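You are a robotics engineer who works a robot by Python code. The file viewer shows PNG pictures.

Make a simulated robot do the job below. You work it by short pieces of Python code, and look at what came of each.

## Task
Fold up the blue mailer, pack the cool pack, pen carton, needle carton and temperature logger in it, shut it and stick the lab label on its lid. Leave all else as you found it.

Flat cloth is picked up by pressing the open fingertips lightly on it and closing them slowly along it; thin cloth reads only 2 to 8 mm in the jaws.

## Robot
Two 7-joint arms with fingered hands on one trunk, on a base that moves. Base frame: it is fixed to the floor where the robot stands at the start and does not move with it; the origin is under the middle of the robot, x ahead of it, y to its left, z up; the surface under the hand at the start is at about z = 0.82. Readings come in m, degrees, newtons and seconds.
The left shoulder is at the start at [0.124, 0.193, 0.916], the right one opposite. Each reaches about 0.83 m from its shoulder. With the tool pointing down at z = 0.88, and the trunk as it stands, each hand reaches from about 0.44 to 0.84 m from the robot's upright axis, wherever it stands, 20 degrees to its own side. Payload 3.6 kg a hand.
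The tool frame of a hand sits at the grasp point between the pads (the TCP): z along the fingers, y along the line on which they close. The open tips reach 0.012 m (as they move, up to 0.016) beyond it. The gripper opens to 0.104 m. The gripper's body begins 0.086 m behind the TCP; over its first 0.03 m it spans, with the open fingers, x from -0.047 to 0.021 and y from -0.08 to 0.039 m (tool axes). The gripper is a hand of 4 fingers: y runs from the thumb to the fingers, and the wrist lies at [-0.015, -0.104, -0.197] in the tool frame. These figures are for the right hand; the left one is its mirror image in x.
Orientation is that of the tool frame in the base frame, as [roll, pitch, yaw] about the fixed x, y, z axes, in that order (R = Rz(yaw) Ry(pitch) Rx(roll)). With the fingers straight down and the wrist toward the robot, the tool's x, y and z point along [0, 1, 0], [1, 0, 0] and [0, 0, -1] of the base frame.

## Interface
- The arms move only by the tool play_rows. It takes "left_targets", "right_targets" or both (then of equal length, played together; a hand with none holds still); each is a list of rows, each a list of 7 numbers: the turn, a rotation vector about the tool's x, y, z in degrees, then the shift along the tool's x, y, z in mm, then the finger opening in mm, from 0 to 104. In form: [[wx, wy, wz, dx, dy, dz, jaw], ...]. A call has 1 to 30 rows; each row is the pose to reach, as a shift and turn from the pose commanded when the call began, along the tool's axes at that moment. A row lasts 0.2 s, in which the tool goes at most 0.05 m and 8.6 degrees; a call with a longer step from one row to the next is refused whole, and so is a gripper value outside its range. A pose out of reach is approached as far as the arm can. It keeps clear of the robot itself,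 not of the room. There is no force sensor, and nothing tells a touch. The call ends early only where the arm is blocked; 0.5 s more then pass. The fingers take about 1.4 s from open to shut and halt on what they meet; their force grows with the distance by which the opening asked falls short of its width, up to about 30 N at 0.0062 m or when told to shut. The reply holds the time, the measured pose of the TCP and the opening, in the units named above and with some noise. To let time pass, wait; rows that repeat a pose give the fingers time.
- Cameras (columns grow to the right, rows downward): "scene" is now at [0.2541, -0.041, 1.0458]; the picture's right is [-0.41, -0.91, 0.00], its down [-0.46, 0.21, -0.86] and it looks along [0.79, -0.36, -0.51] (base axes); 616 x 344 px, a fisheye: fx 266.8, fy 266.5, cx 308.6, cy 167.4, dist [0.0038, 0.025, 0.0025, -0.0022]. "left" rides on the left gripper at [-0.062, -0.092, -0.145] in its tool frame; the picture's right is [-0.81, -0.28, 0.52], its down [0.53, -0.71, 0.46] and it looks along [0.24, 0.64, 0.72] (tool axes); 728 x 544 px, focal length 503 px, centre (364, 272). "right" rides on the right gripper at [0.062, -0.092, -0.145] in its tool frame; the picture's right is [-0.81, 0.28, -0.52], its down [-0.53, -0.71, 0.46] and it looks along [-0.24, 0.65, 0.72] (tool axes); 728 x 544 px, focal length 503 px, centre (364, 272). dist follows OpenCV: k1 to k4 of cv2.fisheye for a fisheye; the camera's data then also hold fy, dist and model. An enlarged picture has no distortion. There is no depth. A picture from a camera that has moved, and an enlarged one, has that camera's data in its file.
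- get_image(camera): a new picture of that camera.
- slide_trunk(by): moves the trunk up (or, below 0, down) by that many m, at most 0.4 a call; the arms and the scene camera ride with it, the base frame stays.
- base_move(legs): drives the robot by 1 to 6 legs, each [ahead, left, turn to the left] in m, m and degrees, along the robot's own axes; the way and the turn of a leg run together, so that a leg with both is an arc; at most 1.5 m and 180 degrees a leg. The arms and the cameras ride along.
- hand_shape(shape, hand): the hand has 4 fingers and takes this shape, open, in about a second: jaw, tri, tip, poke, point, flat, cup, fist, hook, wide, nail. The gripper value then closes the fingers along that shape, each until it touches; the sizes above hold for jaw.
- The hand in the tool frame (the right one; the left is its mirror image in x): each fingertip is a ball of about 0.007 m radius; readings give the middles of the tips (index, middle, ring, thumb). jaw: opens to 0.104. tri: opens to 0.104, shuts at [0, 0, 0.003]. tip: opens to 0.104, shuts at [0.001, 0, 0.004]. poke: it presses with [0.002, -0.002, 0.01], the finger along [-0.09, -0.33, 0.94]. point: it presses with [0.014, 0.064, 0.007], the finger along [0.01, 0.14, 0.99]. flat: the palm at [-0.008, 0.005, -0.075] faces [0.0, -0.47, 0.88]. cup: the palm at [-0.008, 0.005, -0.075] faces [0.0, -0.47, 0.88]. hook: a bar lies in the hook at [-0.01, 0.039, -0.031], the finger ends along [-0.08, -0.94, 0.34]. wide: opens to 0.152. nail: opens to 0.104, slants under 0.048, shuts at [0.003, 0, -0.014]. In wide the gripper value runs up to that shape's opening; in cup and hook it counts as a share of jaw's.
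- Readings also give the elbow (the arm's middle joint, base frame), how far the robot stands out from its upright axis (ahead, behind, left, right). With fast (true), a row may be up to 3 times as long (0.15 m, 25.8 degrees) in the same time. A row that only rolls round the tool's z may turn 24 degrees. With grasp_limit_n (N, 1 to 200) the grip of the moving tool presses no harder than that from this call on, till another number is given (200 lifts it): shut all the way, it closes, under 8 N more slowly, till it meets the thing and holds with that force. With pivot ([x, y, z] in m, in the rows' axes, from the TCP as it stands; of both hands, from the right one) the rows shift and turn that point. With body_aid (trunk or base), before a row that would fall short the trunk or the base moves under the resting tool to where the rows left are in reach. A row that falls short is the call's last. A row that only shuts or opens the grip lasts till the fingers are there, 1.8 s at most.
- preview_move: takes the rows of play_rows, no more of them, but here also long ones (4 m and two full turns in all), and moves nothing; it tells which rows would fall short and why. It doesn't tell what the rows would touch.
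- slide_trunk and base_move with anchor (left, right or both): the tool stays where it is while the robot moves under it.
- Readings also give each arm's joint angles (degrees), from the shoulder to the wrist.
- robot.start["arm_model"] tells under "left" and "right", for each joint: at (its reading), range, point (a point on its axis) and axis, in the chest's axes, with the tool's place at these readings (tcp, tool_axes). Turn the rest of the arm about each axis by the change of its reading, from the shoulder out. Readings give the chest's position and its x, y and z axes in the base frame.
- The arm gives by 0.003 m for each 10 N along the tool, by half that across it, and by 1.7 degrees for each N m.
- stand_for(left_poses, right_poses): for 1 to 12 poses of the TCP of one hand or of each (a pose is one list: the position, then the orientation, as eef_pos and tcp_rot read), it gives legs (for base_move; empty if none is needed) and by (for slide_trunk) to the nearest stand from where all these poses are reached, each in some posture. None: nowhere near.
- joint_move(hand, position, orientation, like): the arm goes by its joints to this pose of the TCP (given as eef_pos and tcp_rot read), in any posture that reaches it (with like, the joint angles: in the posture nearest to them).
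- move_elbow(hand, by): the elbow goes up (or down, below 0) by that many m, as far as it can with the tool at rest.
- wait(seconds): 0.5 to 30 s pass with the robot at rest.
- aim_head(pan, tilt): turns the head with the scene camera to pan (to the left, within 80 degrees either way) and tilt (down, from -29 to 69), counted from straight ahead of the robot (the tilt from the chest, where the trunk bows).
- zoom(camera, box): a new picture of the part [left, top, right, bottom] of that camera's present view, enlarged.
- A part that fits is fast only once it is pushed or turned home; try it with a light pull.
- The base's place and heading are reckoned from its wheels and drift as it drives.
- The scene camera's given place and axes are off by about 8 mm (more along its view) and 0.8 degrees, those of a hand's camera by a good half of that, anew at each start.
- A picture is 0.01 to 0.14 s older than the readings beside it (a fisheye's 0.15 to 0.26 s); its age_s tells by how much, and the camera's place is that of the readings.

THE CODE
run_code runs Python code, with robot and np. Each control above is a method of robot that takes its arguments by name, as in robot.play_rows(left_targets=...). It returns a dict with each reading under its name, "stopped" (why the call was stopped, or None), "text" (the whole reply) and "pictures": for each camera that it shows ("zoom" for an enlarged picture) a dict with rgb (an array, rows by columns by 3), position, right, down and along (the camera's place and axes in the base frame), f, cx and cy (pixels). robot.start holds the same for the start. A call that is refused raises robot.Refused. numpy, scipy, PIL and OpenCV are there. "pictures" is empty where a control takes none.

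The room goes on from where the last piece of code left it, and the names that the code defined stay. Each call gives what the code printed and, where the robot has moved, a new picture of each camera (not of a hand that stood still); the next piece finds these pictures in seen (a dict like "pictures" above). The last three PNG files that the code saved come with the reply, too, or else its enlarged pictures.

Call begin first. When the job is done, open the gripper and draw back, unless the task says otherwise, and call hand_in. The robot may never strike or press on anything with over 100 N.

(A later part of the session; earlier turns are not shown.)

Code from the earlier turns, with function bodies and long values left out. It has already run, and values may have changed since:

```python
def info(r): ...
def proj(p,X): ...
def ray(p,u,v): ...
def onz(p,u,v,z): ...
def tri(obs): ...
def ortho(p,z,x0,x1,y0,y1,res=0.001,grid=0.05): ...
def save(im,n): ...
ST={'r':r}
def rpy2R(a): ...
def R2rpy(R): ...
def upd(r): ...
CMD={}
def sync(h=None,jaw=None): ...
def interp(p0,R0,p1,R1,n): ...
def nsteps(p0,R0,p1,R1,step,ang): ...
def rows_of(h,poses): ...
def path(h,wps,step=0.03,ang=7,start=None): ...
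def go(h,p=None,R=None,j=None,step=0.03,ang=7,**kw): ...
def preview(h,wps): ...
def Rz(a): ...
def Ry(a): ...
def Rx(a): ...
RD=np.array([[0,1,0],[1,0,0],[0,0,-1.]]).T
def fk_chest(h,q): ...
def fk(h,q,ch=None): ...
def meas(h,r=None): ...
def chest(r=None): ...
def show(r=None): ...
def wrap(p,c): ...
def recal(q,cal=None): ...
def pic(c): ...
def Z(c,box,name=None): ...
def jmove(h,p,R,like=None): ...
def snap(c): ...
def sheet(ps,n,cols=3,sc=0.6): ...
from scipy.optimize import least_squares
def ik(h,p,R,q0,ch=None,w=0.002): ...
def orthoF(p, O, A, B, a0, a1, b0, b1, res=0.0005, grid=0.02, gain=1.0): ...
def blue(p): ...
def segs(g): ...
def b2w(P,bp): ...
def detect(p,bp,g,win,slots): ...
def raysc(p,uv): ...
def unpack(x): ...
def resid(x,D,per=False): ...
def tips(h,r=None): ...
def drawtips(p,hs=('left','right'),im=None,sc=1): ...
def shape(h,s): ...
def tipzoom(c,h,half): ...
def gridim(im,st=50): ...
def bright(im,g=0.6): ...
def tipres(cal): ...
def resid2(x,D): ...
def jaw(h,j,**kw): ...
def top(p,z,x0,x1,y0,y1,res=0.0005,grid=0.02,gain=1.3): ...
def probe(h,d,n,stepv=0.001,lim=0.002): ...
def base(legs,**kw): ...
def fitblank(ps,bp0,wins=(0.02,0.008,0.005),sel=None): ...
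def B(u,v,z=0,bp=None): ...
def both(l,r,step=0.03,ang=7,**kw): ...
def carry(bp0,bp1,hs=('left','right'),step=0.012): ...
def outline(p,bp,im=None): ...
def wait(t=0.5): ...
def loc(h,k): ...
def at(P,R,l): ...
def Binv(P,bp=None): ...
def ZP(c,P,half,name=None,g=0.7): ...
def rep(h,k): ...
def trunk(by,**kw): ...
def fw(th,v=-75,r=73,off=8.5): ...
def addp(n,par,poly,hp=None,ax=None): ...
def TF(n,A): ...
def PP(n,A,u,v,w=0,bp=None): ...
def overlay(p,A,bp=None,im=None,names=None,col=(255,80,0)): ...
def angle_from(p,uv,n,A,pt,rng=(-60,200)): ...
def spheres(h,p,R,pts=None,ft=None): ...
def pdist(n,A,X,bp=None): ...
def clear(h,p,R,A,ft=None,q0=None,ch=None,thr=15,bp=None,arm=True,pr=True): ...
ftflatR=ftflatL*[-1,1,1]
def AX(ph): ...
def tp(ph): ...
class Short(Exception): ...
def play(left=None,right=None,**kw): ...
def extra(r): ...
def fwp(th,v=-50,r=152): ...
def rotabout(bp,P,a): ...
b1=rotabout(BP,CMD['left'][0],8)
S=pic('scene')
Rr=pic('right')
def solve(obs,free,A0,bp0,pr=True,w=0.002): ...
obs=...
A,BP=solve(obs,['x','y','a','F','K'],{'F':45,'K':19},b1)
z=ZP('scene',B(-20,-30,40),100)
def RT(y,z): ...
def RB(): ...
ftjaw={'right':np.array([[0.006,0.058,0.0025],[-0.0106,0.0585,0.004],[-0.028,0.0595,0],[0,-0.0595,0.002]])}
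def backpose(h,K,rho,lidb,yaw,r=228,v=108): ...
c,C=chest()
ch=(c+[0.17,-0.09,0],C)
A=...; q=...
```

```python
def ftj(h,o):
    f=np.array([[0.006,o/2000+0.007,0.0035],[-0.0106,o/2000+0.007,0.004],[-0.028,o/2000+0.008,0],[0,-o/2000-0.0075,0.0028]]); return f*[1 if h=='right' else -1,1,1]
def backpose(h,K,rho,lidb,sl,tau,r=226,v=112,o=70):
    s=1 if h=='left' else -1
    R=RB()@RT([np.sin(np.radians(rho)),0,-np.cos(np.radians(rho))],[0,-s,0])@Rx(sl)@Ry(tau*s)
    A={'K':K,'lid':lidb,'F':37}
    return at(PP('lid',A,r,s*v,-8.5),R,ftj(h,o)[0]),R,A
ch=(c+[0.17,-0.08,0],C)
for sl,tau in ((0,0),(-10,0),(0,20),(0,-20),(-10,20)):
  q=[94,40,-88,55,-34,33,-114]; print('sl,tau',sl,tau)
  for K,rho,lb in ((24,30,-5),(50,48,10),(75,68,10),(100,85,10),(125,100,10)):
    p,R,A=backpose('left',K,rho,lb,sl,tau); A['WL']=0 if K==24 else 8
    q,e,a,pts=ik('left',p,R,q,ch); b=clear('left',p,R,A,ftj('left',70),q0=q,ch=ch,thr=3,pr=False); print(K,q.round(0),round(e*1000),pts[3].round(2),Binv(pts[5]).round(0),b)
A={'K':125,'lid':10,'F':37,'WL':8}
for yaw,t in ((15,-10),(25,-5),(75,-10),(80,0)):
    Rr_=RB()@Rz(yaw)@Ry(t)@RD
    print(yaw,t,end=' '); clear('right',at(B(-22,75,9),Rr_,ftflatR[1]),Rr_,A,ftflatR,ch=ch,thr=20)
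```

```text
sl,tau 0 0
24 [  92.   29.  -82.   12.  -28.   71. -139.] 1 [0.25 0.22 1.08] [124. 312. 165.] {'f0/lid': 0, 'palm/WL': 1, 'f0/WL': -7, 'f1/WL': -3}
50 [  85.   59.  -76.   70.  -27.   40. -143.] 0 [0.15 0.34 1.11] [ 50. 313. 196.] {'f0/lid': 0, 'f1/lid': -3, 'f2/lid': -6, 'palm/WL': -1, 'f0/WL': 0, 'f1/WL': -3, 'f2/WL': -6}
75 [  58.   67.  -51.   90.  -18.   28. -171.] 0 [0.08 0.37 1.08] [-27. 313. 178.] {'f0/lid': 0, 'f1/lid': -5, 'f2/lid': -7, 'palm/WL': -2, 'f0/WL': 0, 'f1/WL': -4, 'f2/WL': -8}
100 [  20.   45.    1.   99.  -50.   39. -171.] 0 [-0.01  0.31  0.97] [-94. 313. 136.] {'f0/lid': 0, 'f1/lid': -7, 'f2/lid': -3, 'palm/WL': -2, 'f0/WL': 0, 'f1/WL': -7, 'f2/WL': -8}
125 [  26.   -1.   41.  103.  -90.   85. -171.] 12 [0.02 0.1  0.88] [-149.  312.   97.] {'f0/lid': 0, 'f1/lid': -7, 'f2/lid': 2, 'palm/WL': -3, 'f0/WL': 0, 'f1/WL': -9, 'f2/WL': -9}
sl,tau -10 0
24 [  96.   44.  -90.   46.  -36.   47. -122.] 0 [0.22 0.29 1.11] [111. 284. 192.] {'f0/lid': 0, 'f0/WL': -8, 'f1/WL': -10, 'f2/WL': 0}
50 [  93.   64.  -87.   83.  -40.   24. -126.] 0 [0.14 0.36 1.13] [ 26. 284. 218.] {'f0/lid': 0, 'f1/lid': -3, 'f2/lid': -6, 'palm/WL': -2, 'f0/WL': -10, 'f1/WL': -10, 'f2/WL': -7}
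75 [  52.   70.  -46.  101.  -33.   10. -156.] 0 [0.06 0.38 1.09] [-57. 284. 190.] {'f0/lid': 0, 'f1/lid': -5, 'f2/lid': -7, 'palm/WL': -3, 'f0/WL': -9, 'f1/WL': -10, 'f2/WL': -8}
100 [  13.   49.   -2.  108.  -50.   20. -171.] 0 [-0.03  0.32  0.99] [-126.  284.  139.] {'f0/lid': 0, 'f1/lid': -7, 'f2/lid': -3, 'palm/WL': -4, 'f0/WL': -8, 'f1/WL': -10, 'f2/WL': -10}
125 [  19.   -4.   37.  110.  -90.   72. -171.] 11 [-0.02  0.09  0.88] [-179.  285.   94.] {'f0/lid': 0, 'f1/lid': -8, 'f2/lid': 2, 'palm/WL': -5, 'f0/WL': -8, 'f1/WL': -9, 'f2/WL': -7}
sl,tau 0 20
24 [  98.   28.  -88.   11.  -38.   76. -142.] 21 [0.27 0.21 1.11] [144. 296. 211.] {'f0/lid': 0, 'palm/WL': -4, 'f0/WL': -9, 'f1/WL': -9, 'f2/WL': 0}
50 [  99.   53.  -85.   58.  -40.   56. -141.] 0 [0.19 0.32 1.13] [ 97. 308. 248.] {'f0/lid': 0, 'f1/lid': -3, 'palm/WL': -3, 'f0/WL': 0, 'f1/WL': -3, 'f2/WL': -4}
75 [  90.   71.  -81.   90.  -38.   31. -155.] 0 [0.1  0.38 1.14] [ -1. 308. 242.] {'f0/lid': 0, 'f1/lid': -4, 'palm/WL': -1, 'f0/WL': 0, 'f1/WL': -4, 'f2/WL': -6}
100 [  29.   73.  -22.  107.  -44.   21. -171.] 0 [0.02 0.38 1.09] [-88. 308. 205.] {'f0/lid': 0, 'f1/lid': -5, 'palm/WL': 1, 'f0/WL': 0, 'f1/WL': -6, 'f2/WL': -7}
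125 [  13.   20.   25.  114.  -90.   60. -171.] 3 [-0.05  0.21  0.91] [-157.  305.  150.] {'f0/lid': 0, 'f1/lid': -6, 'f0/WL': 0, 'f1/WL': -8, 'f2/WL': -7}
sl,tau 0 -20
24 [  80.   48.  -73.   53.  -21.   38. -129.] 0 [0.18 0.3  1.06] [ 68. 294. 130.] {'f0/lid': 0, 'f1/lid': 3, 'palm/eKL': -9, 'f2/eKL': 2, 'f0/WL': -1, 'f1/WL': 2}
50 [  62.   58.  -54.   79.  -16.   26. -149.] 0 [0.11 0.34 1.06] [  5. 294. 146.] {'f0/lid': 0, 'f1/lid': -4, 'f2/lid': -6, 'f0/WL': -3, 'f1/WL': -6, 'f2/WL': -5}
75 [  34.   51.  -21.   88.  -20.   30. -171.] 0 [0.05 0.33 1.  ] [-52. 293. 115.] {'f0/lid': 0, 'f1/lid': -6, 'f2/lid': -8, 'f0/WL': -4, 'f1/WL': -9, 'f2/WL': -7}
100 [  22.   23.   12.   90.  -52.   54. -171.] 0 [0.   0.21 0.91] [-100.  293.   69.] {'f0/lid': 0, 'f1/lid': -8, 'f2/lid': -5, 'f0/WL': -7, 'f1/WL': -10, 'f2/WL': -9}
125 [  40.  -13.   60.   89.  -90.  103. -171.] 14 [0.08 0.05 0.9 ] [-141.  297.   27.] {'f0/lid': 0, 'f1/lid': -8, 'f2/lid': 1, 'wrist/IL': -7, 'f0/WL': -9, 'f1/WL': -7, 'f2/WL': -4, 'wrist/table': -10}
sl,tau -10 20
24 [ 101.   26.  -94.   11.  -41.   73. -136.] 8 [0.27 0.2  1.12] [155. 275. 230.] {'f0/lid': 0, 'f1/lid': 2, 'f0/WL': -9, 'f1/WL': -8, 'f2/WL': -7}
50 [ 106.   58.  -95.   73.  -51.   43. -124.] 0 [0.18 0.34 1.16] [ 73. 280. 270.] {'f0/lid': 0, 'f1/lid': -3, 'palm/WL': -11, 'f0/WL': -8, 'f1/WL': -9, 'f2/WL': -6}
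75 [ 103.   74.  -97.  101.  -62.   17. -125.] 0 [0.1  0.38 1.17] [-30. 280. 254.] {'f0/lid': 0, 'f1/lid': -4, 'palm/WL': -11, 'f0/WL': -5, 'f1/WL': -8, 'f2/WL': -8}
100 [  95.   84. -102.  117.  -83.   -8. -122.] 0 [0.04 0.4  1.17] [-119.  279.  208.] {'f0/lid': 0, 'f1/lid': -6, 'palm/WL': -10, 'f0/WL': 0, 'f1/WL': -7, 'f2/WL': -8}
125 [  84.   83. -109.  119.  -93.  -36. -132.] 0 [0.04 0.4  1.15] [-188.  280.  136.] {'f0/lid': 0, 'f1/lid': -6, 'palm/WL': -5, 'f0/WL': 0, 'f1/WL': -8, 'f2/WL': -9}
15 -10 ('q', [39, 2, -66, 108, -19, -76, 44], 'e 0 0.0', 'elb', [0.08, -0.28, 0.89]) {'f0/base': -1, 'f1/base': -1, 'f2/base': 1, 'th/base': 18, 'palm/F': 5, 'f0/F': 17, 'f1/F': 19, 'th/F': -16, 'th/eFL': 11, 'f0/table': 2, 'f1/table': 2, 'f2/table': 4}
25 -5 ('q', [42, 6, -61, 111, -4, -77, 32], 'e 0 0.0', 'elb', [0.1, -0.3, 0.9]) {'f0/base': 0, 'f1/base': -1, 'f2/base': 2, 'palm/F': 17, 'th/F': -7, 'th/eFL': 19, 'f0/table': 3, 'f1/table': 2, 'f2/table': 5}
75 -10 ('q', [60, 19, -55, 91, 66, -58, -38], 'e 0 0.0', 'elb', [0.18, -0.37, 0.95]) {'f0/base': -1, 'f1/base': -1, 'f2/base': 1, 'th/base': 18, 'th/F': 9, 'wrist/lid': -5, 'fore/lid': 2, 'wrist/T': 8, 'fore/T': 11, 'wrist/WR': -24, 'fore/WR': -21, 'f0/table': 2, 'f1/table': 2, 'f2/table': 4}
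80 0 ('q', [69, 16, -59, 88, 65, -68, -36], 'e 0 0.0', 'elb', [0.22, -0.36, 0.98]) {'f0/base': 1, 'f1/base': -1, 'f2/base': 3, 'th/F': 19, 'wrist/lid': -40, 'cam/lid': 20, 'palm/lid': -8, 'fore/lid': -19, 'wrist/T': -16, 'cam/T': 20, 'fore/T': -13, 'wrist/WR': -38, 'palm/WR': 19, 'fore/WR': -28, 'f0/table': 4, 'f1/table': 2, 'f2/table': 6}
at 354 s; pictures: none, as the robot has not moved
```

```python
def backpose(h,K,rho,lidb,sl,tau,r=226,v=112,o=70,off=8.5):
    s=1 if h=='left' else -1
    R=RB()@RT([np.sin(np.radians(rho)),0,-np.cos(np.radians(rho))],[0,-s,0])@Rx(sl)@Ry(tau*s)
    A={'K':K,'lid':lidb,'F':37}; f=ftj(h,o)
    p=at(PP('lid',A,r,s*v,0),R,f[0]); n=PP('lid',A,r,0,-1000)-PP('lid',A,r,0,0)
    d=((f[:3]@R.T+p)-PP('lid',A,r,0,0))@n
    return p+n*(off/1000-d.min()),R,A
for dx in (0.17,0.21):
 ch=(c+[dx,-0.08,0],C)
 for sl,tau in ((0,0),(0,15),(-5,10)):
  q=[70,30,-50,40,130,-70,20]; print('sl,tau',sl,tau)
  for K,rho,lb in ((24,28,-5),(50,50,10),(75,72,10),(100,92,10),(125,110,10)):
    p,R,A=backpose('left',K,rho,lb,sl,tau); A['WL']=0 if K==24 else 8
    q,e,a,pts=ik('left',p,R,q,ch); b=clear('left',p,R,A,ftj('left',70),q0=q,ch=ch,thr=0,pr=False); print(K,q.round(0),round(e*1000),pts[3].round(2),Binv(pts[5]).round(0),b)
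Rr_=RB()@Rz(30)@Ry(-3)@RD
clear('right',at(B(-25,75,9),Rr_,ftflatR[1]),Rr_,{'K':125,'lid':10,'F':37},ftflatR,ch=ch,thr=30)
```

```text
sl,tau 0 0
24 [ 90.  28. -55.  11. 125. -73.  45.] 3 [0.26 0.22 1.09] [126. 311. 169.] {'f0/lid': 0, 'f0/WL': -7, 'f1/WL': -3}
50 [ 68.  53. -46.  68. 130. -46.  46.] 0 [0.14 0.33 1.06] [ 52. 313. 190.] {}
75 [ 43.  56. -24.  87. 136. -35.  21.] 0 [0.07 0.34 1.03] [-22. 313. 167.] {}
100 [ 23.  44.  -2.  94. 138. -40.  -6.] 0 [0.01 0.31 0.97] [-83. 313. 121.] {}
125 [ 16.  31.   7.  91. 141. -54. -32.] 0 [-0.03  0.25  0.93] [-125.  313.   59.] {}
sl,tau 0 15
24 [ 95.  28. -59.  11. 117. -77.  42.] 18 [0.26 0.21 1.1 ] [141. 300. 203.] {'f0/lid': 0, 'palm/WL': -4, 'f0/WL': -10, 'f1/WL': -8}
50 [ 79.  51. -52.  61. 121. -59.  45.] 0 [0.17 0.32 1.08] [ 85. 311. 230.] {'palm/WL': 0}
75 [ 57.  65. -40.  89. 128. -35.  29.] 0 [0.09 0.36 1.08] [ -7. 311. 217.] {}
100 [ 23.  58.  -8. 103. 131. -29.   2.] 0 [0.01 0.35 1.03] [-85. 311. 174.] {}
125 [  9.  39.   8. 104. 132. -39. -28.] 0 [-0.05  0.29  0.96] [-143.  311.  108.] {}
sl,tau -5 10
24 [ 95.  27. -61.  11. 118. -75.  46.] 6 [0.27 0.21 1.1 ] [142. 296. 202.] {'f0/WL': -9, 'f1/WL': -8}
50 [ 77.  56. -55.  71. 120. -47.  53.] 0 [0.15 0.33 1.08] [ 62. 300. 227.] {'palm/WL': -5}
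75 [ 52.  66. -39.  94. 128. -25.  32.] 0 [0.07 0.37 1.08] [-27. 300. 206.] {'palm/WL': -4}
100 [ 19.  53.  -4. 104. 129. -25.   3.] 0 [-0.01  0.34  1.  ] [-100.  300.  156.] {'palm/WL': -1}
125 [  9.  32.  10. 103. 133. -41. -29.] 0 [-0.06  0.26  0.93] [-152.  300.   86.] {}
sl,tau 0 0
24 [ 78.  44. -54.  46. 126. -63.  58.] 0 [0.23 0.29 1.06] [131. 313. 167.] {'f0/lid': 0, 'f0/WL': -7, 'f1/WL': -3}
50 [ 60.  60. -43.  80. 132. -41.  47.] 0 [0.14 0.35 1.06] [ 51. 313. 190.] {}
75 [ 30.  59. -15.  96. 137. -33.  21.] 0 [0.07 0.35 1.03] [-22. 313. 167.] {}
100 [ 13.  44.   5. 101. 138. -40.  -6.] 0 [0.01 0.31 0.97] [-83. 313. 121.] {}
125 [  8.  30.  12.  97. 141. -55. -32.] 0 [-0.03  0.25  0.93] [-125.  313.   59.] {}
sl,tau 0 15
24 [ 93.  29. -60.  11. 119. -83.  40.] 2 [0.3  0.22 1.1 ] [172. 310. 193.] {'f0/lid': 0, 'palm/WL': -4, 'f0/WL': -10, 'f1/WL': -8}
50 [ 74.  60. -54.  74. 124. -53.  47.] 0 [0.17 0.35 1.09] [ 85. 311. 230.] {'palm/WL': 0}
75 [ 50.  73. -40.  98. 136. -29.  23.] 0 [0.09 0.38 1.1 ] [ -7. 311. 217.] {}
100 [  9.  60.   1. 110. 135. -27.  -3.] 0 [0.01 0.36 1.04] [-85. 311. 174.] {}
125 [ -1.  38.  13. 109. 135. -39. -31.] 0 [-0.05  0.29  0.97] [-143.  311.  108.] {}
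sl,tau -5 10
24 [ 85.  42. -59.  42. 118. -69.  58.] 0 [0.25 0.28 1.08] [154. 300. 198.] {'f0/WL': -9, 'f1/WL': -8}
50 [ 70.  63. -53.  83. 120. -43.  56.] 0 [0.15 0.36 1.09] [ 62. 300. 227.] {'palm/WL': -5}
75 [ 39.  71. -30. 103. 131. -22.  30.] 0 [0.08 0.38 1.09] [-27. 300. 206.] {'palm/WL': -4}
100 [  7.  52.   4. 111. 129. -25.   1.] 0 [-0.01  0.33  1.  ] [-100.  300.  156.] {'palm/WL': -1}
125 [  1.  29.  15. 108. 133. -43. -30.] 0 [-0.06  0.25  0.94] [-152.  300.   86.] {}
('q', [40, 8, -63, 118, -2, -81, 29], 'e 0 0.0', 'elb', [0.13, -0.32, 0.89]) {'f0/base': 0, 'f1/base': -1, 'f2/base': 2, 'th/base': 27, 'palm/F': 22, 'f0/F': 22, 'th/F': -5, 'th/eFL': 23, 'f0/SL': 30, 'f0/table': 3, 'f1/table': 2, 'f2/table': 5, 'th/table': 27}
at 354 s; pictures: none, as the robot has not moved
```

```python
go('left',[0.30,0.25,1.03],Rz(-50)@RD,j=70,grasp_limit_n=200)
shape('right','flat')
base([[0.21,-0.085,0]])
upd(robot.aim_head(pan=18,tilt=52)); wait(0.5)
S=pic('scene'); BP=fitblank([S],BP,wins=(0.012,0.008,0.005),sel=lambda P,K:abs(P[:,0])<0.08)
A={'F':37,'K':23.5,'lid':-5}
z=ZP('scene',B(80,0,40),150); save(gridim(overlay(z,A)),'z1.png')
L=pic('left'); save(gridim(overlay(L,A)),'z2.png')
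```

```text
robot [-0.0292 -0.1087  0.    ] 0.7999999999999998 None [0.641, 0.26, 0.485, 0.529]
fit [422.35  14.56   9.98] 27 0.31
at 361 s; pictures: scene, right, left, z1.png, z2.png
```

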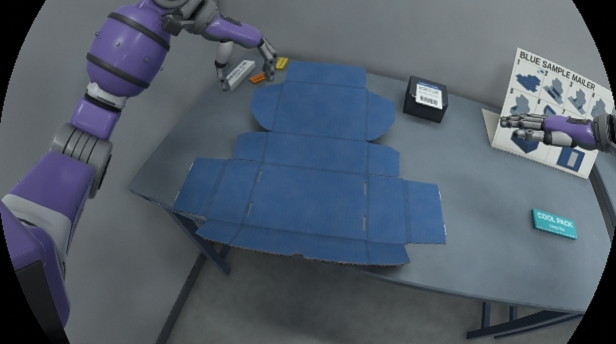

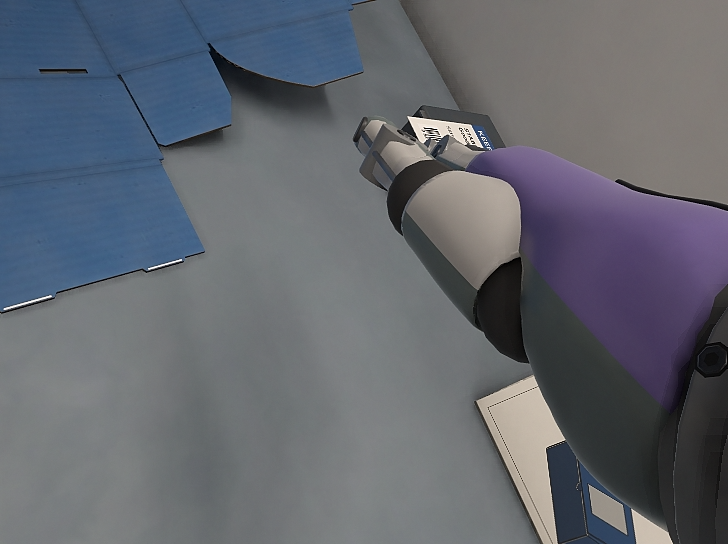

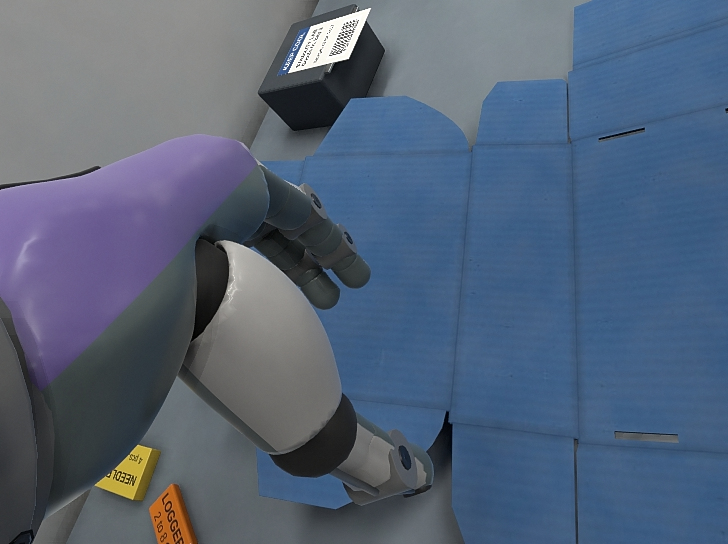

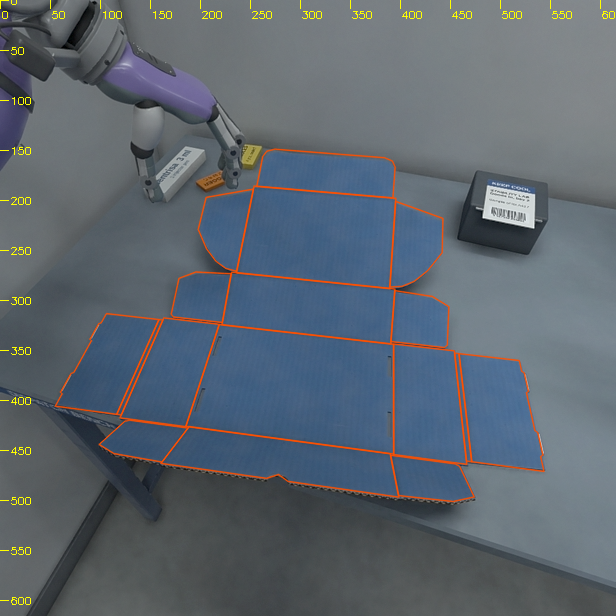

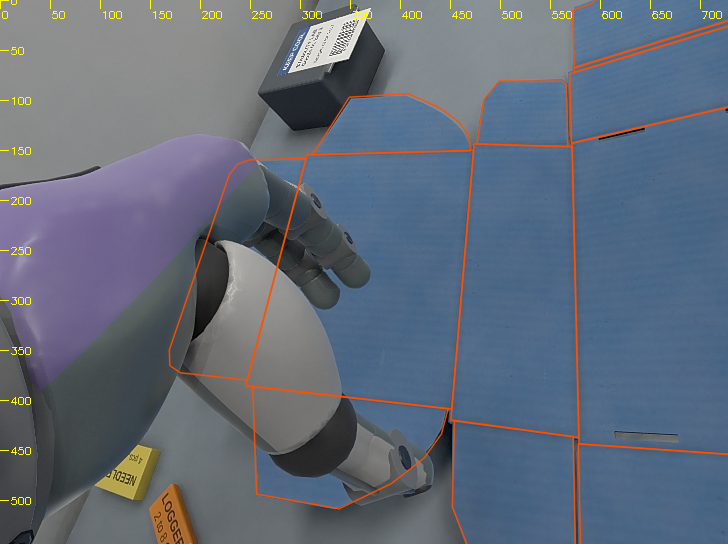

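```python
rm=loc('right',1); Rr_=RB()@Rz(30)@Ry(-3)@RD
go('right',at(B(-20,0,130),Rr_,rm),Rr_)
go('right',at(B(-25,75,60),Rr_,rm),Rr_); sync('right')
go('right',at(B(-25,75,16),Rr_,rm),Rr_,step=0.015)
for zz in (8,3,-1):
    go('right',at(B(-25,75,zz),Rr_,rm)); rep('right',1)
p0,R0,A0=backpose('left',23.5,24,-5,4,0,r=232,off=13)
vv=RB()[:,1]
for d in (0.1,0.05,0):
    clear('left',p0+vv*d,R0,A0,ftj('left',70),q0=[78,44,-54,46,126,-63,58],thr=12)
print(preview('left',[(p0+vv*0.1+[0,0,0.1],R0),(p0+vv*0.1,R0),(p0,R0)]))
show()
```

```text
tip [-22.4  76.3  10.6] err [ 0.9  0.3 -0.3] [-0.0112  0.1082 -0.0211]
tip [-21.6  76.    8.8] err [2.5 0.3 1.2] [-0.0108  0.1077 -0.0219]
tip [-21.1  75.8   9.5] err [ 1.5 -0.4  3.8] [-0.0113  0.1096 -0.023 ]
('q', [87, 39, -52, 11, 126, -83, 43], 'e 14 4.6', 'elb', [0.26, 0.27, 1.09]) {'f2/table': 10}
('q', [87, 35, -53, 11, 127, -82, 44], 'e 5 1.7', 'elb', [0.28, 0.25, 1.08]) {'f0/WL': 5, 'f1/WL': 6, 'f2/WL': 9, 'f2/table': 10}
('q', [83, 37, -53, 27, 128, -74, 52], 'e 0 0.0', 'elb', [0.26, 0.26, 1.07]) {'f0/lid': 5, 'f1/lid': 6, 'f2/lid': 9, 'palm/WL': -2, 'f0/WL': 1, 'f1/WL': 3, 'f2/WL': 9, 'f2/table': 10}
left hand would fall short: row 1, 2, 3 (row 1: the arm is stretched; short by 0.036 m and 40.0 degrees; another posture of the arm reaches the last pose; with body_aid the robot looks for a place from which the rows are in reach)
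left fingertips at the last pose, as now bent (base frame): [[0.643, 0.069, 0.863], [0.628, 0.068, 0.857], [0.612, 0.072, 0.849], [0.603, 0.075, 0.938]]
left [0.513  0.1685 1.0281] gap 0.0712 jaw err [-0.5  0.   0.9] [ 0.1 -0.1 -0. ] elb [0.217 0.308 1.072] q [75.8, 46.4, -20.1, 91.9, 77.4, -92.5, -26.0]
right [0.2986 0.0253 0.7969] gap 0.0001 flat err [ 1.5 -0.1  3.8] [ 1.  -0.9 -0.1] elb [ 0.193 -0.345  0.926] q [54.7, 14.0, -78.7, 117.0, 2.4, -78.1, 47.2]
at 369 s; pictures: scene, right
```

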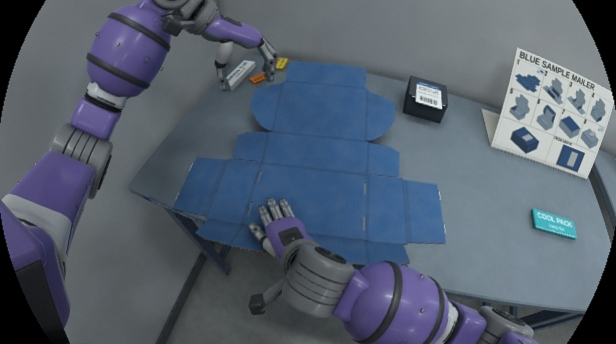

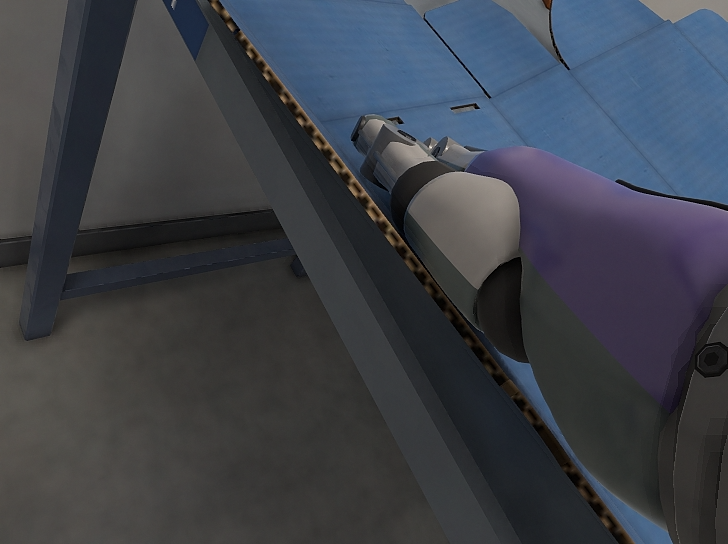

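```python
p0,R0,A0=backpose('left',23.5,26,-5,3,-14,r=240,v=116,off=14)
for d in (0.088,0.05,0):
    clear('left',p0+vv*d,R0,A0,ftj('left',70),q0=[78,44,-54,46,126,-63,58],thr=12)
w1=np.array([0.52,0.17,1.0])
print(p0+vv*0.088)
KS=[23.5,35,50,75,100,125]; tab=dict(rho=[26,36,52,74,94,112],lb=[-5,5,10,10,10,10],sl=[3,0,0,0,0,0],tau=[-14,-8,0,10,15,15],r=[240,236,232,228,228,228],v=[116,116,115,114,114,114])
def bpK(K):
    f=lambda n: float(np.interp(K,KS,tab[n]))
    return backpose('left',K,f('rho'),f('lb'),f('sl'),f('tau'),r=f('r'),v=f('v'))
print(preview('left',[(w1,R0),(p0+vv*0.088+[0,0,0.06],R0),(p0+vv*0.088,R0),(p0,R0)]+[bpK(K)[:2] for K in (30,40,50,65,80,95,110,125)]))
q=[78,44,-54,46,126,-63,58]
for K in (30,50,75,100,125):
    p,R,A=bpK(K); q=ik('left',p,R,q)[0]; clear('left',p,R,{**A,'WL':5},ftj('left',70),q0=q,thr=2)
```

```text
('q', [78, 43, -47, 24, 134, -72, 50], 'e 0 0.0', 'elb', [0.23, 0.29, 1.06]) {'f2/table': 7}
('q', [72, 46, -47, 40, 135, -63, 57], 'e 0 0.0', 'elb', [0.21, 0.3, 1.05]) {'f0/WL': 5, 'f1/WL': 7, 'f2/WL': 11, 'f2/table': 7}
('q', [70, 46, -49, 51, 133, -53, 62], 'e 0 0.0', 'elb', [0.21, 0.3, 1.04]) {'f0/lid': 6, 'f1/lid': 7, 'f2/lid': 11, 'palm/WL': 6, 'f0/WL': 4, 'f1/WL': 6, 'f2/WL': 11, 'f2/table': 7}
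[0.5924 0.2558 0.8985]
every row is in reach
left fingertips at the last pose, as now bent (base frame): [[0.42, 0.065, 0.948], [0.426, 0.07, 0.932], [0.432, 0.078, 0.918], [0.344, 0.066, 0.911]]
('q', [68, 52, -48, 63, 132, -49, 62], 'e 0 0.0', 'elb', [0.18, 0.32, 1.05]) {'f0/lid': 0, 'f1/lid': 0, 'f2/lid': 2, 'f0/WL': 0, 'f1/WL': 0, 'f2/WL': 2}
('q', [57, 61, -40, 81, 133, -41, 44], 'e 0 0.0', 'elb', [0.13, 0.35, 1.06]) {'f1/lid': 1, 'f2/lid': 1, 'palm/WL': 0, 'f1/WL': 0, 'f2/WL': 0}
('q', [33, 68, -21, 99, 136, -31, 20], 'e 0 0.0', 'elb', [0.07, 0.37, 1.07]) {'palm/WL': 0, 'f2/WL': 1}
('q', [6, 56, 6, 110, 131, -30, -3], 'e 0 0.0', 'elb', [-0.0, 0.35, 1.02]) {'f2/WL': 1}
('q', [-1, 34, 16, 109, 133, -43, -32], 'e 0 0.0', 'elb', [-0.06, 0.27, 0.96]) {'f2/WL': 1}
at 369 s; pictures: scene
```

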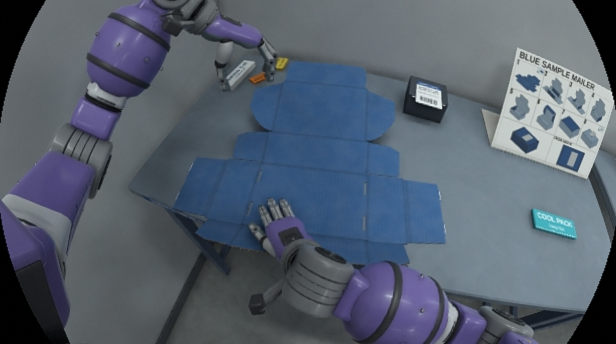

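```python
go('left',w1,R0); show()
go('left',p0+vv*0.088+[0,0,0.06],R0); sync('left')
go('left',p0+vv*0.088,R0,step=0.015); wait(0.5); show()
z=ZP('scene',B(200,180,50),70); save(drawtips(z,['left'],overlay(z,A0)),'z1.png')
L=pic('left'); save(overlay(L,A0),'z2.png')
```

```text
left [0.5198 0.1706 1.0006] gap 0.0712 jaw err [-0.2  0.6  0.6] [-0.2 -0.1  0. ] elb [0.117 0.294 0.976] q [40.4, 41.3, 7.5, 91.4, 94.3, -72.4, 95.9]
right [0.3007 0.0276 0.7986] gap 0.0957 flat err [3.6 2.1 5.5] [ 1.4 -1.5 -0.1] elb [ 0.196 -0.342  0.926] q [54.8, 14.0, -78.7, 117.2, 1.9, -77.7, 47.3]
left [0.5911 0.2563 0.9   ] gap 0.0712 jaw err [-1.3  0.5  1.5] [0.1 0.1 0. ] elb [0.239 0.267 1.048] q [74.1, 35.4, -2.5, 22.5, 91.7, -80.7, 53.0]
right [0.3007 0.0282 0.7988] gap 0.0957 flat err [3.6 2.7 5.7] [ 1.4 -1.5 -0.1] elb [ 0.192 -0.345  0.929] q [54.7, 14.1, -78.7, 117.2, 1.8, -77.7, 47.3]
at 378 s; pictures: scene, right, left, z1.png, z2.png
```

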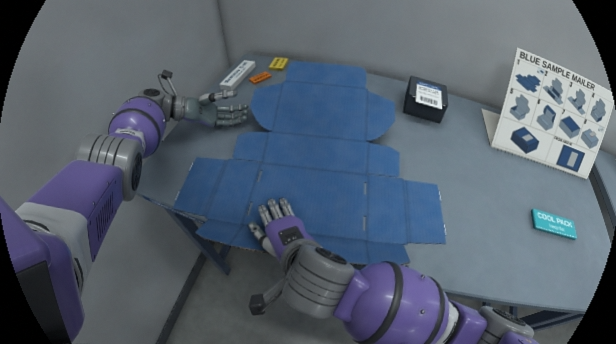

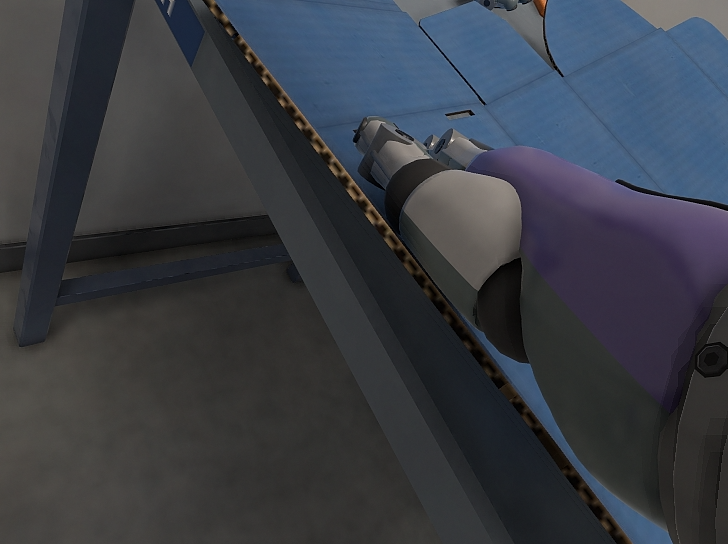

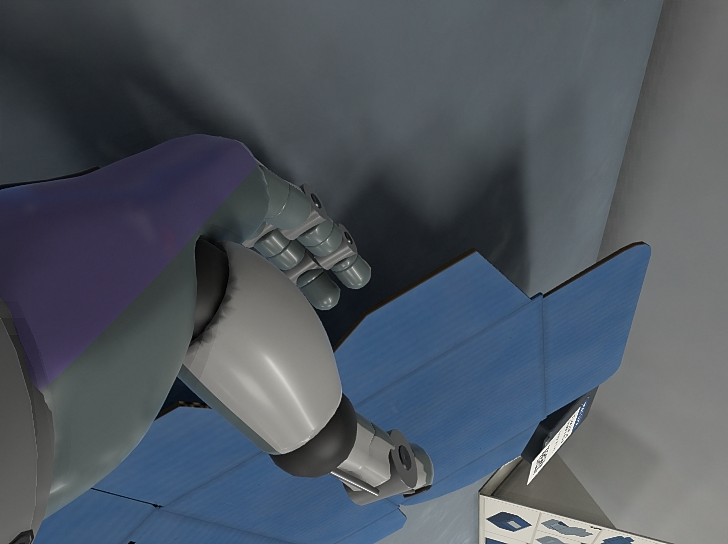

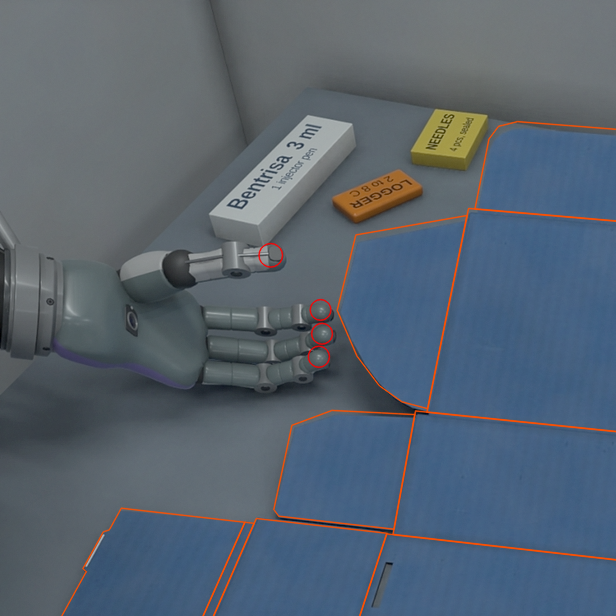

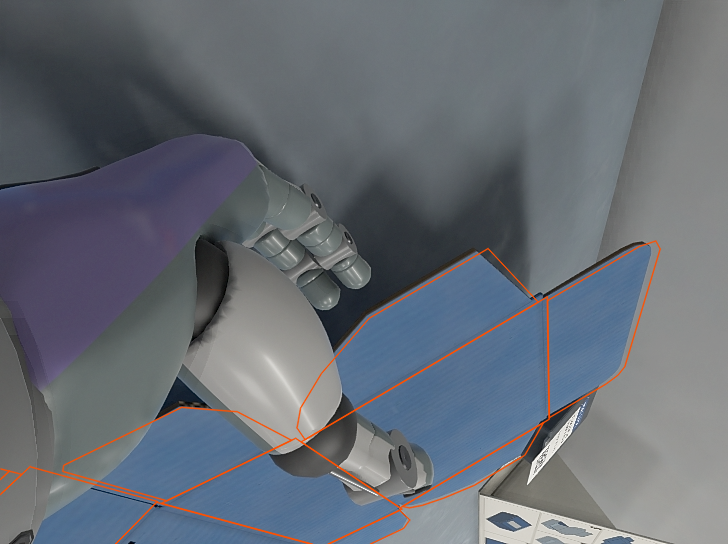

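```python
go('left',p0+vv*0.088-[0,0,0.003],R0); go('left',p0-[0,0,0.003],R0,step=0.012); wait(0.3)
L=pic('left'); save(overlay(L,A0),'z2.png')
play(left=[(*bpK(K)[:2],70) for K in np.arange(24,70.1,2)]); wait(0.5); show()
z=ZP('scene',B(80,40,80),130); save(drawtips(z,['left'],overlay(z,bpK(70)[2])),'z1.png')
```

```text
Traceback (most recent call last):
  File "code69", line 2, in <module>
    go('left',p0+vv*0.088-[0,0,0.003],R0); go('left',p0-[0,0,0.003],R0,step=0.012); wait(0.3)
                                                                                    ~~~~^^^^^
  File "code28", line 2, in wait
    def wait(t=0.5): return upd(robot.wait(seconds=t))
                                ~~~~~~~~~~^^^^^^^^^^^
Refused: 0.3 is not a number from 0.5 to 30
at 381 s; pictures: scene, left
```

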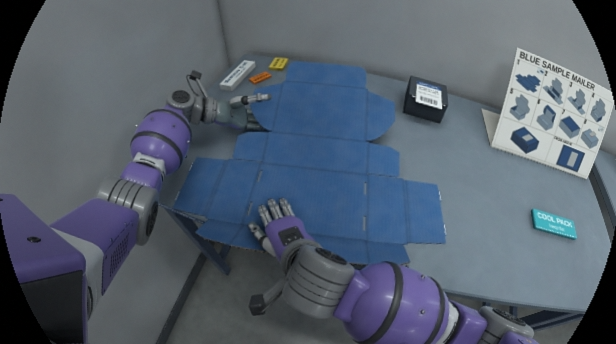

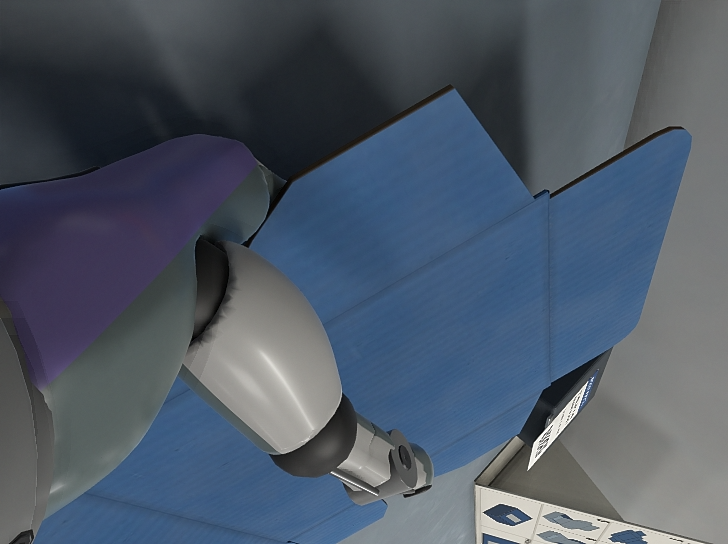

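```python
def wait(t=0.5): return upd(robot.wait(seconds=max(t,0.5)))
play(left=[(*bpK(K)[:2],70) for K in np.arange(24,70.1,2)]); wait(0.5); show()
z=ZP('scene',B(80,40,80),130); save(drawtips(z,['left'],overlay(z,bpK(70)[2])),'z1.png')
```

```text
left [0.4936 0.1483 0.9694] gap 0.0709 jaw err [0.1 0.9 0.9] [ 0.1  0.  -0.2] elb [0.09  0.275 0.95 ] q [33.3, 36.2, 11.1, 95.1, 93.5, -64.0, 43.8]
right [0.3007 0.0281 0.7983] gap 0.0957 flat err [3.6 2.6 5.2] [ 1.2 -1.5  0. ] elb [ 0.194 -0.347  0.925] q [54.8, 14.1, -78.7, 117.3, 1.8, -77.8, 47.3]
at 387 s; pictures: scene, left, z1.png
```

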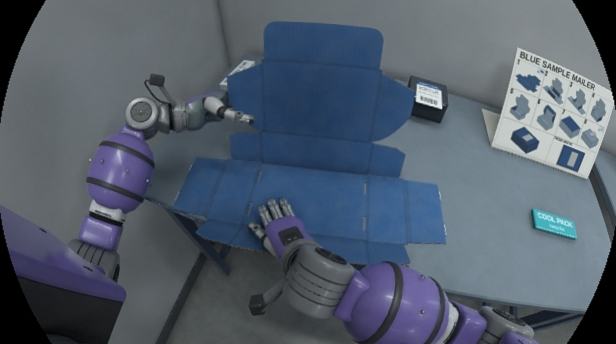

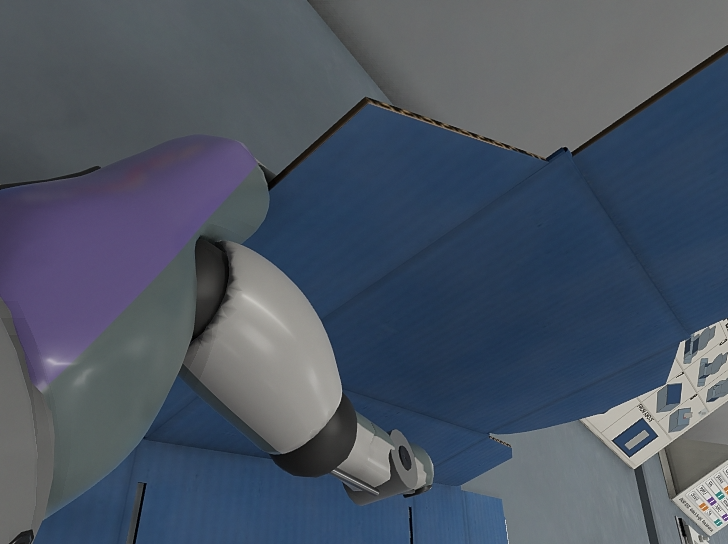

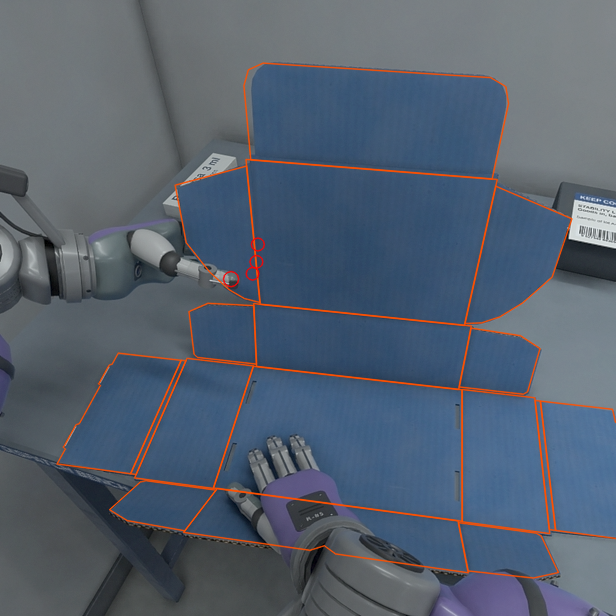

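```python
play(left=[(*bpK(K)[:2],70) for K in np.arange(72,100.1,2)]); wait(0.5); show()
z=ZP('scene',B(20,40,80),160); save(drawtips(z,['left'],overlay(z,bpK(100)[2])),'z1.png')
q=ST['r']['left_joint angles']
for K in (110,120,126):
    p,R,A=bpK(K); q=ik('left',p,R,q)[0]; clear('left',p,R,{**A,'WL':5},None,q0=q,thr=30)
    clear('right',*meas('right'),A,ST['r']['right_fingertips'],thr=30)
```

```text
left [0.4206 0.1351 0.9606] gap 0.0711 jaw err [0.  0.1 1.4] [0.  0.2 0. ] elb [0.007 0.241 0.923] q [15.6, 27.5, 23.3, 110.2, 97.0, -58.9, 16.2]
right [0.3005 0.0281 0.7991] gap 0.0957 flat err [3.4 2.7 6. ] [ 1.6 -1.7  0. ] elb [ 0.194 -0.347  0.925] q [54.7, 14.2, -78.8, 117.5, 1.5, -77.7, 47.4]
('q', [12, 22, 26, 111, 101, -60, 3], 'e 0 0.0', 'elb', [-0.01, 0.21, 0.91]) {'palm/WL': 4}
('q', [55, 14, -79, 117, 1, -78, 47], 'e 0 0.0', 'elb', [0.19, -0.34, 0.93]) {'f0/base': 5, 'f1/base': 0, 'f2/base': 3, 'th/base': 24, 'palm/F': 18, 'f0/F': 27, 'th/F': -5, 'th/eFL': 24, 'f0/SL': 29, 'f0/table': 8, 'f1/table': 3, 'f2/table': 6, 'th/table': 25}
('q', [9, 16, 29, 110, 106, -63, -10], 'e 0 0.0', 'elb', [-0.03, 0.19, 0.9]) {'palm/WL': 5}
('q', [55, 14, -79, 117, 1, -78, 47], 'e 0 0.0', 'elb', [0.19, -0.34, 0.93]) {'f0/base': 5, 'f1/base': 0, 'f2/base': 3, 'th/base': 24, 'palm/F': 18, 'f0/F': 27, 'th/F': -5, 'th/eFL': 24, 'f0/SL': 29, 'f0/table': 8, 'f1/table': 3, 'f2/table': 6, 'th/table': 25}
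('q', [8, 13, 30, 109, 108, -65, -17], 'e 0 0.0', 'elb', [-0.04, 0.17, 0.9]) {'palm/WL': 6}
('q', [55, 14, -79, 117, 1, -78, 47], 'e 0 0.0', 'elb', [0.19, -0.34, 0.93]) {'f0/base': 5, 'f1/base': 0, 'f2/base': 3, 'th/base': 24, 'palm/F': 18, 'f0/F': 27, 'th/F': -5, 'th/eFL': 24, 'f0/SL': 29, 'f0/table': 8, 'f1/table': 3, 'f2/table': 6, 'th/table': 25}
at 391 s; pictures: scene, left, z1.png
```

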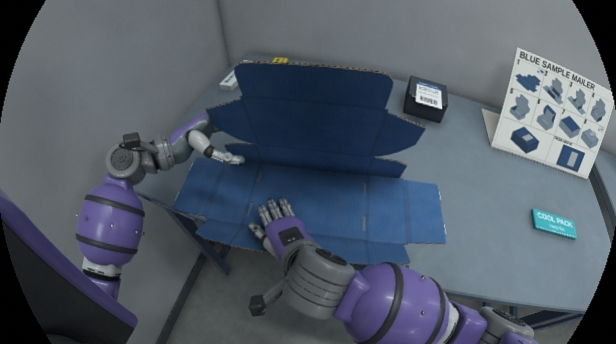

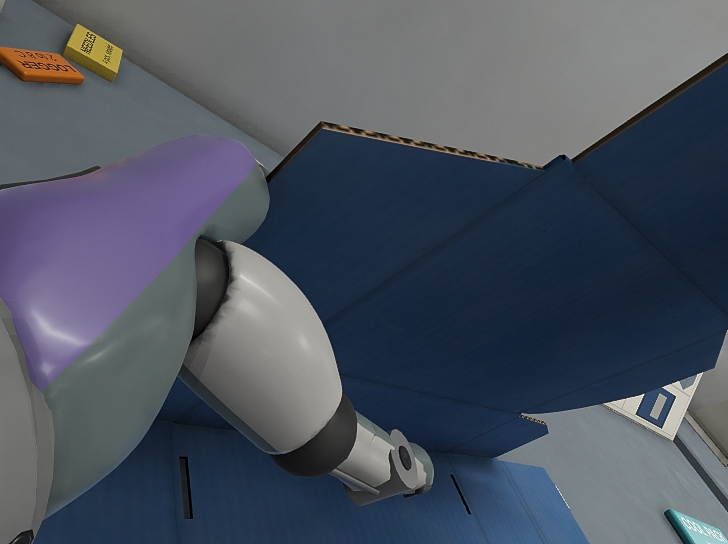

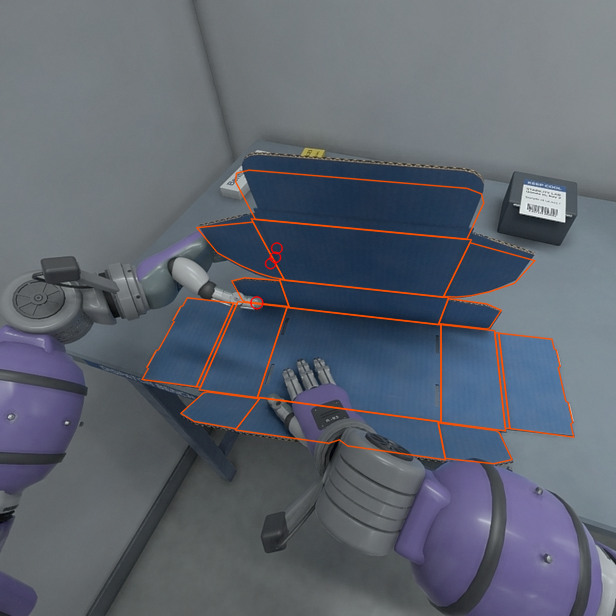

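```python
play(left=[(*bpK(K)[:2],70) for K in np.arange(101,123.1,2)]); wait(1); show()
z=ZP('scene',B(20,40,80),160); save(gridim(overlay(z,bpK(123)[2])),'z1.png')
play(left=[(*bpK(K)[:2],70) for K in np.arange(120,73,-3)]); wait(1.5)
z=ZP('scene',B(50,20,100),160); save(gridim(overlay(z,{'K':88,'F':37})),'z2.png')
L=pic('left'); save(gridim(overlay(L,{'K':88,'F':37})),'z3.png')
```

```text
left [0.3714 0.1284 0.9325] gap 0.0711 jaw err [-0.7  1.9  2.3] [-0.   0.2  0.1] elb [-0.032  0.184  0.904] q [8.3, 15.2, 29.5, 110.2, 107.2, -62.8, -13.5]
right [0.2998 0.0261 0.797 ] gap 0.0957 flat err [2.7 0.7 3.9] [ 1.2 -1.1  0. ] elb [ 0.194 -0.347  0.925] q [54.7, 14.0, -78.7, 117.1, 2.2, -78.0, 47.2]
at 400 s; pictures: scene, right, left, z1.png, z2.png, z3.png
```

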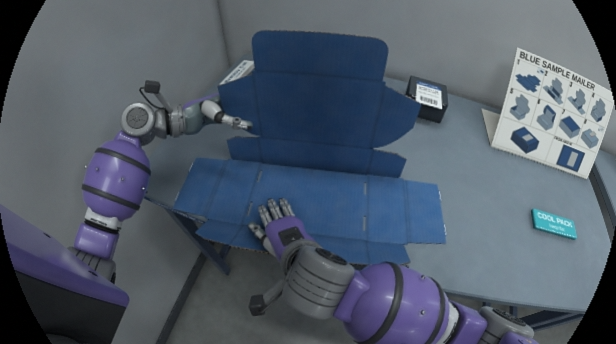

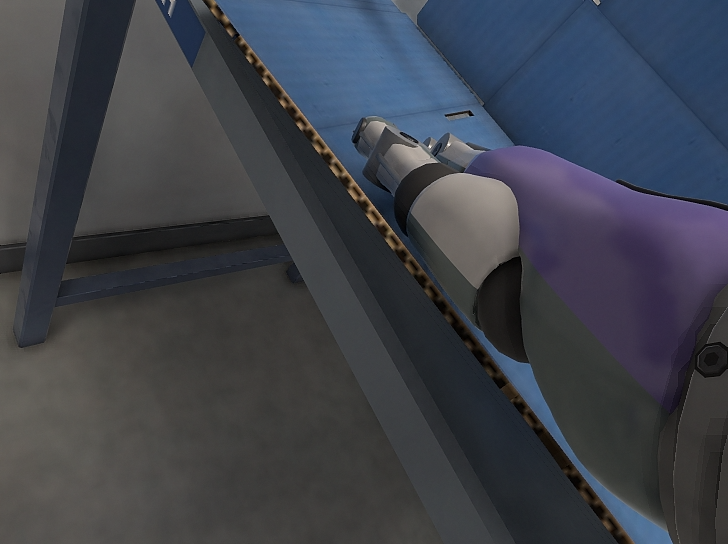

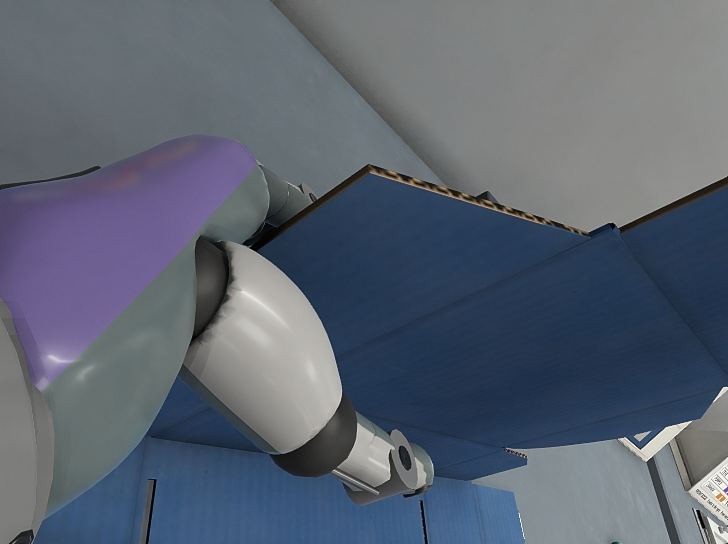

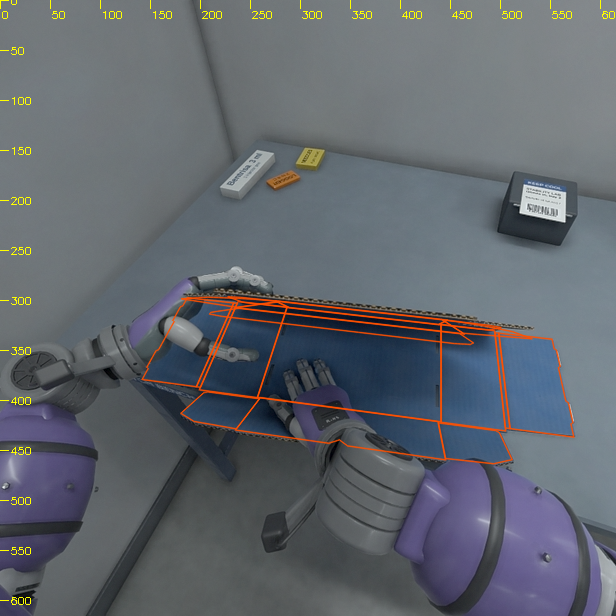

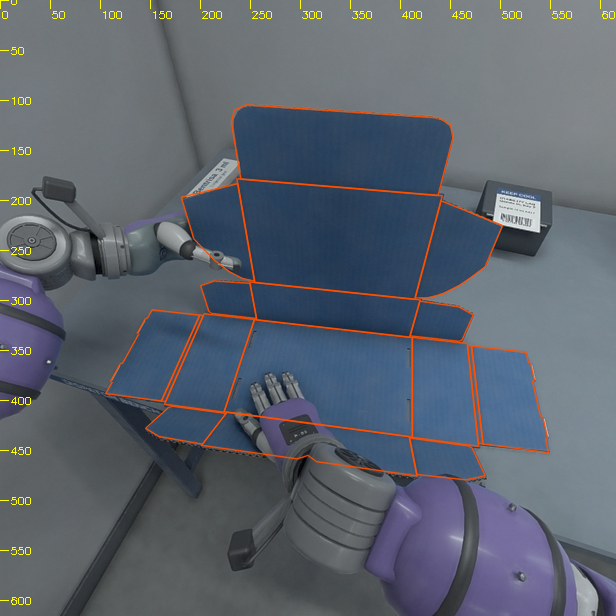

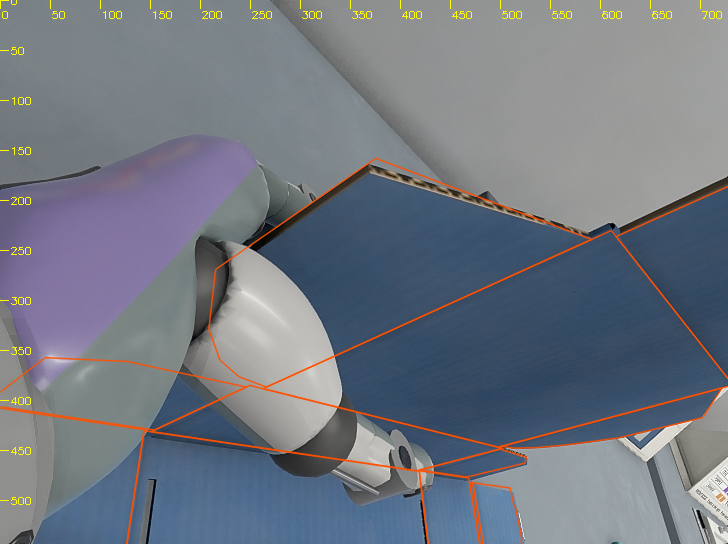

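```python
play(left=[(*bpK(K)[:2],70) for K in list(np.arange(78,124,4))+[124.5]]); wait(1)
play(left=[(*bpK(K)[:2],70) for K in np.arange(120,73,-4)])
go('left',CMD['left'][0]+vv*0.09,step=0.02); show()
wait(1); z=ZP('scene',B(50,20,100),160); save(gridim(overlay(z,{'K':89,'F':37})),'z1.png')
```

```text
left [0.4609 0.235  0.9712] gap 0.071 jaw err [-2.   1.6  2.4] [-0.   0.1 -0. ] elb [0.068 0.303 0.97 ] q [29.2, 42.0, 20.2, 86.4, 104.5, -70.5, 28.5]
right [0.3002 0.0268 0.7971] gap 0.0 flat err [3.1 1.3 4. ] [ 1.5 -1.6  0. ] elb [ 0.194 -0.347  0.925] q [54.7, 14.1, -78.7, 117.4, 1.7, -77.8, 47.3]
at 410 s; pictures: scene, left, z1.png
```

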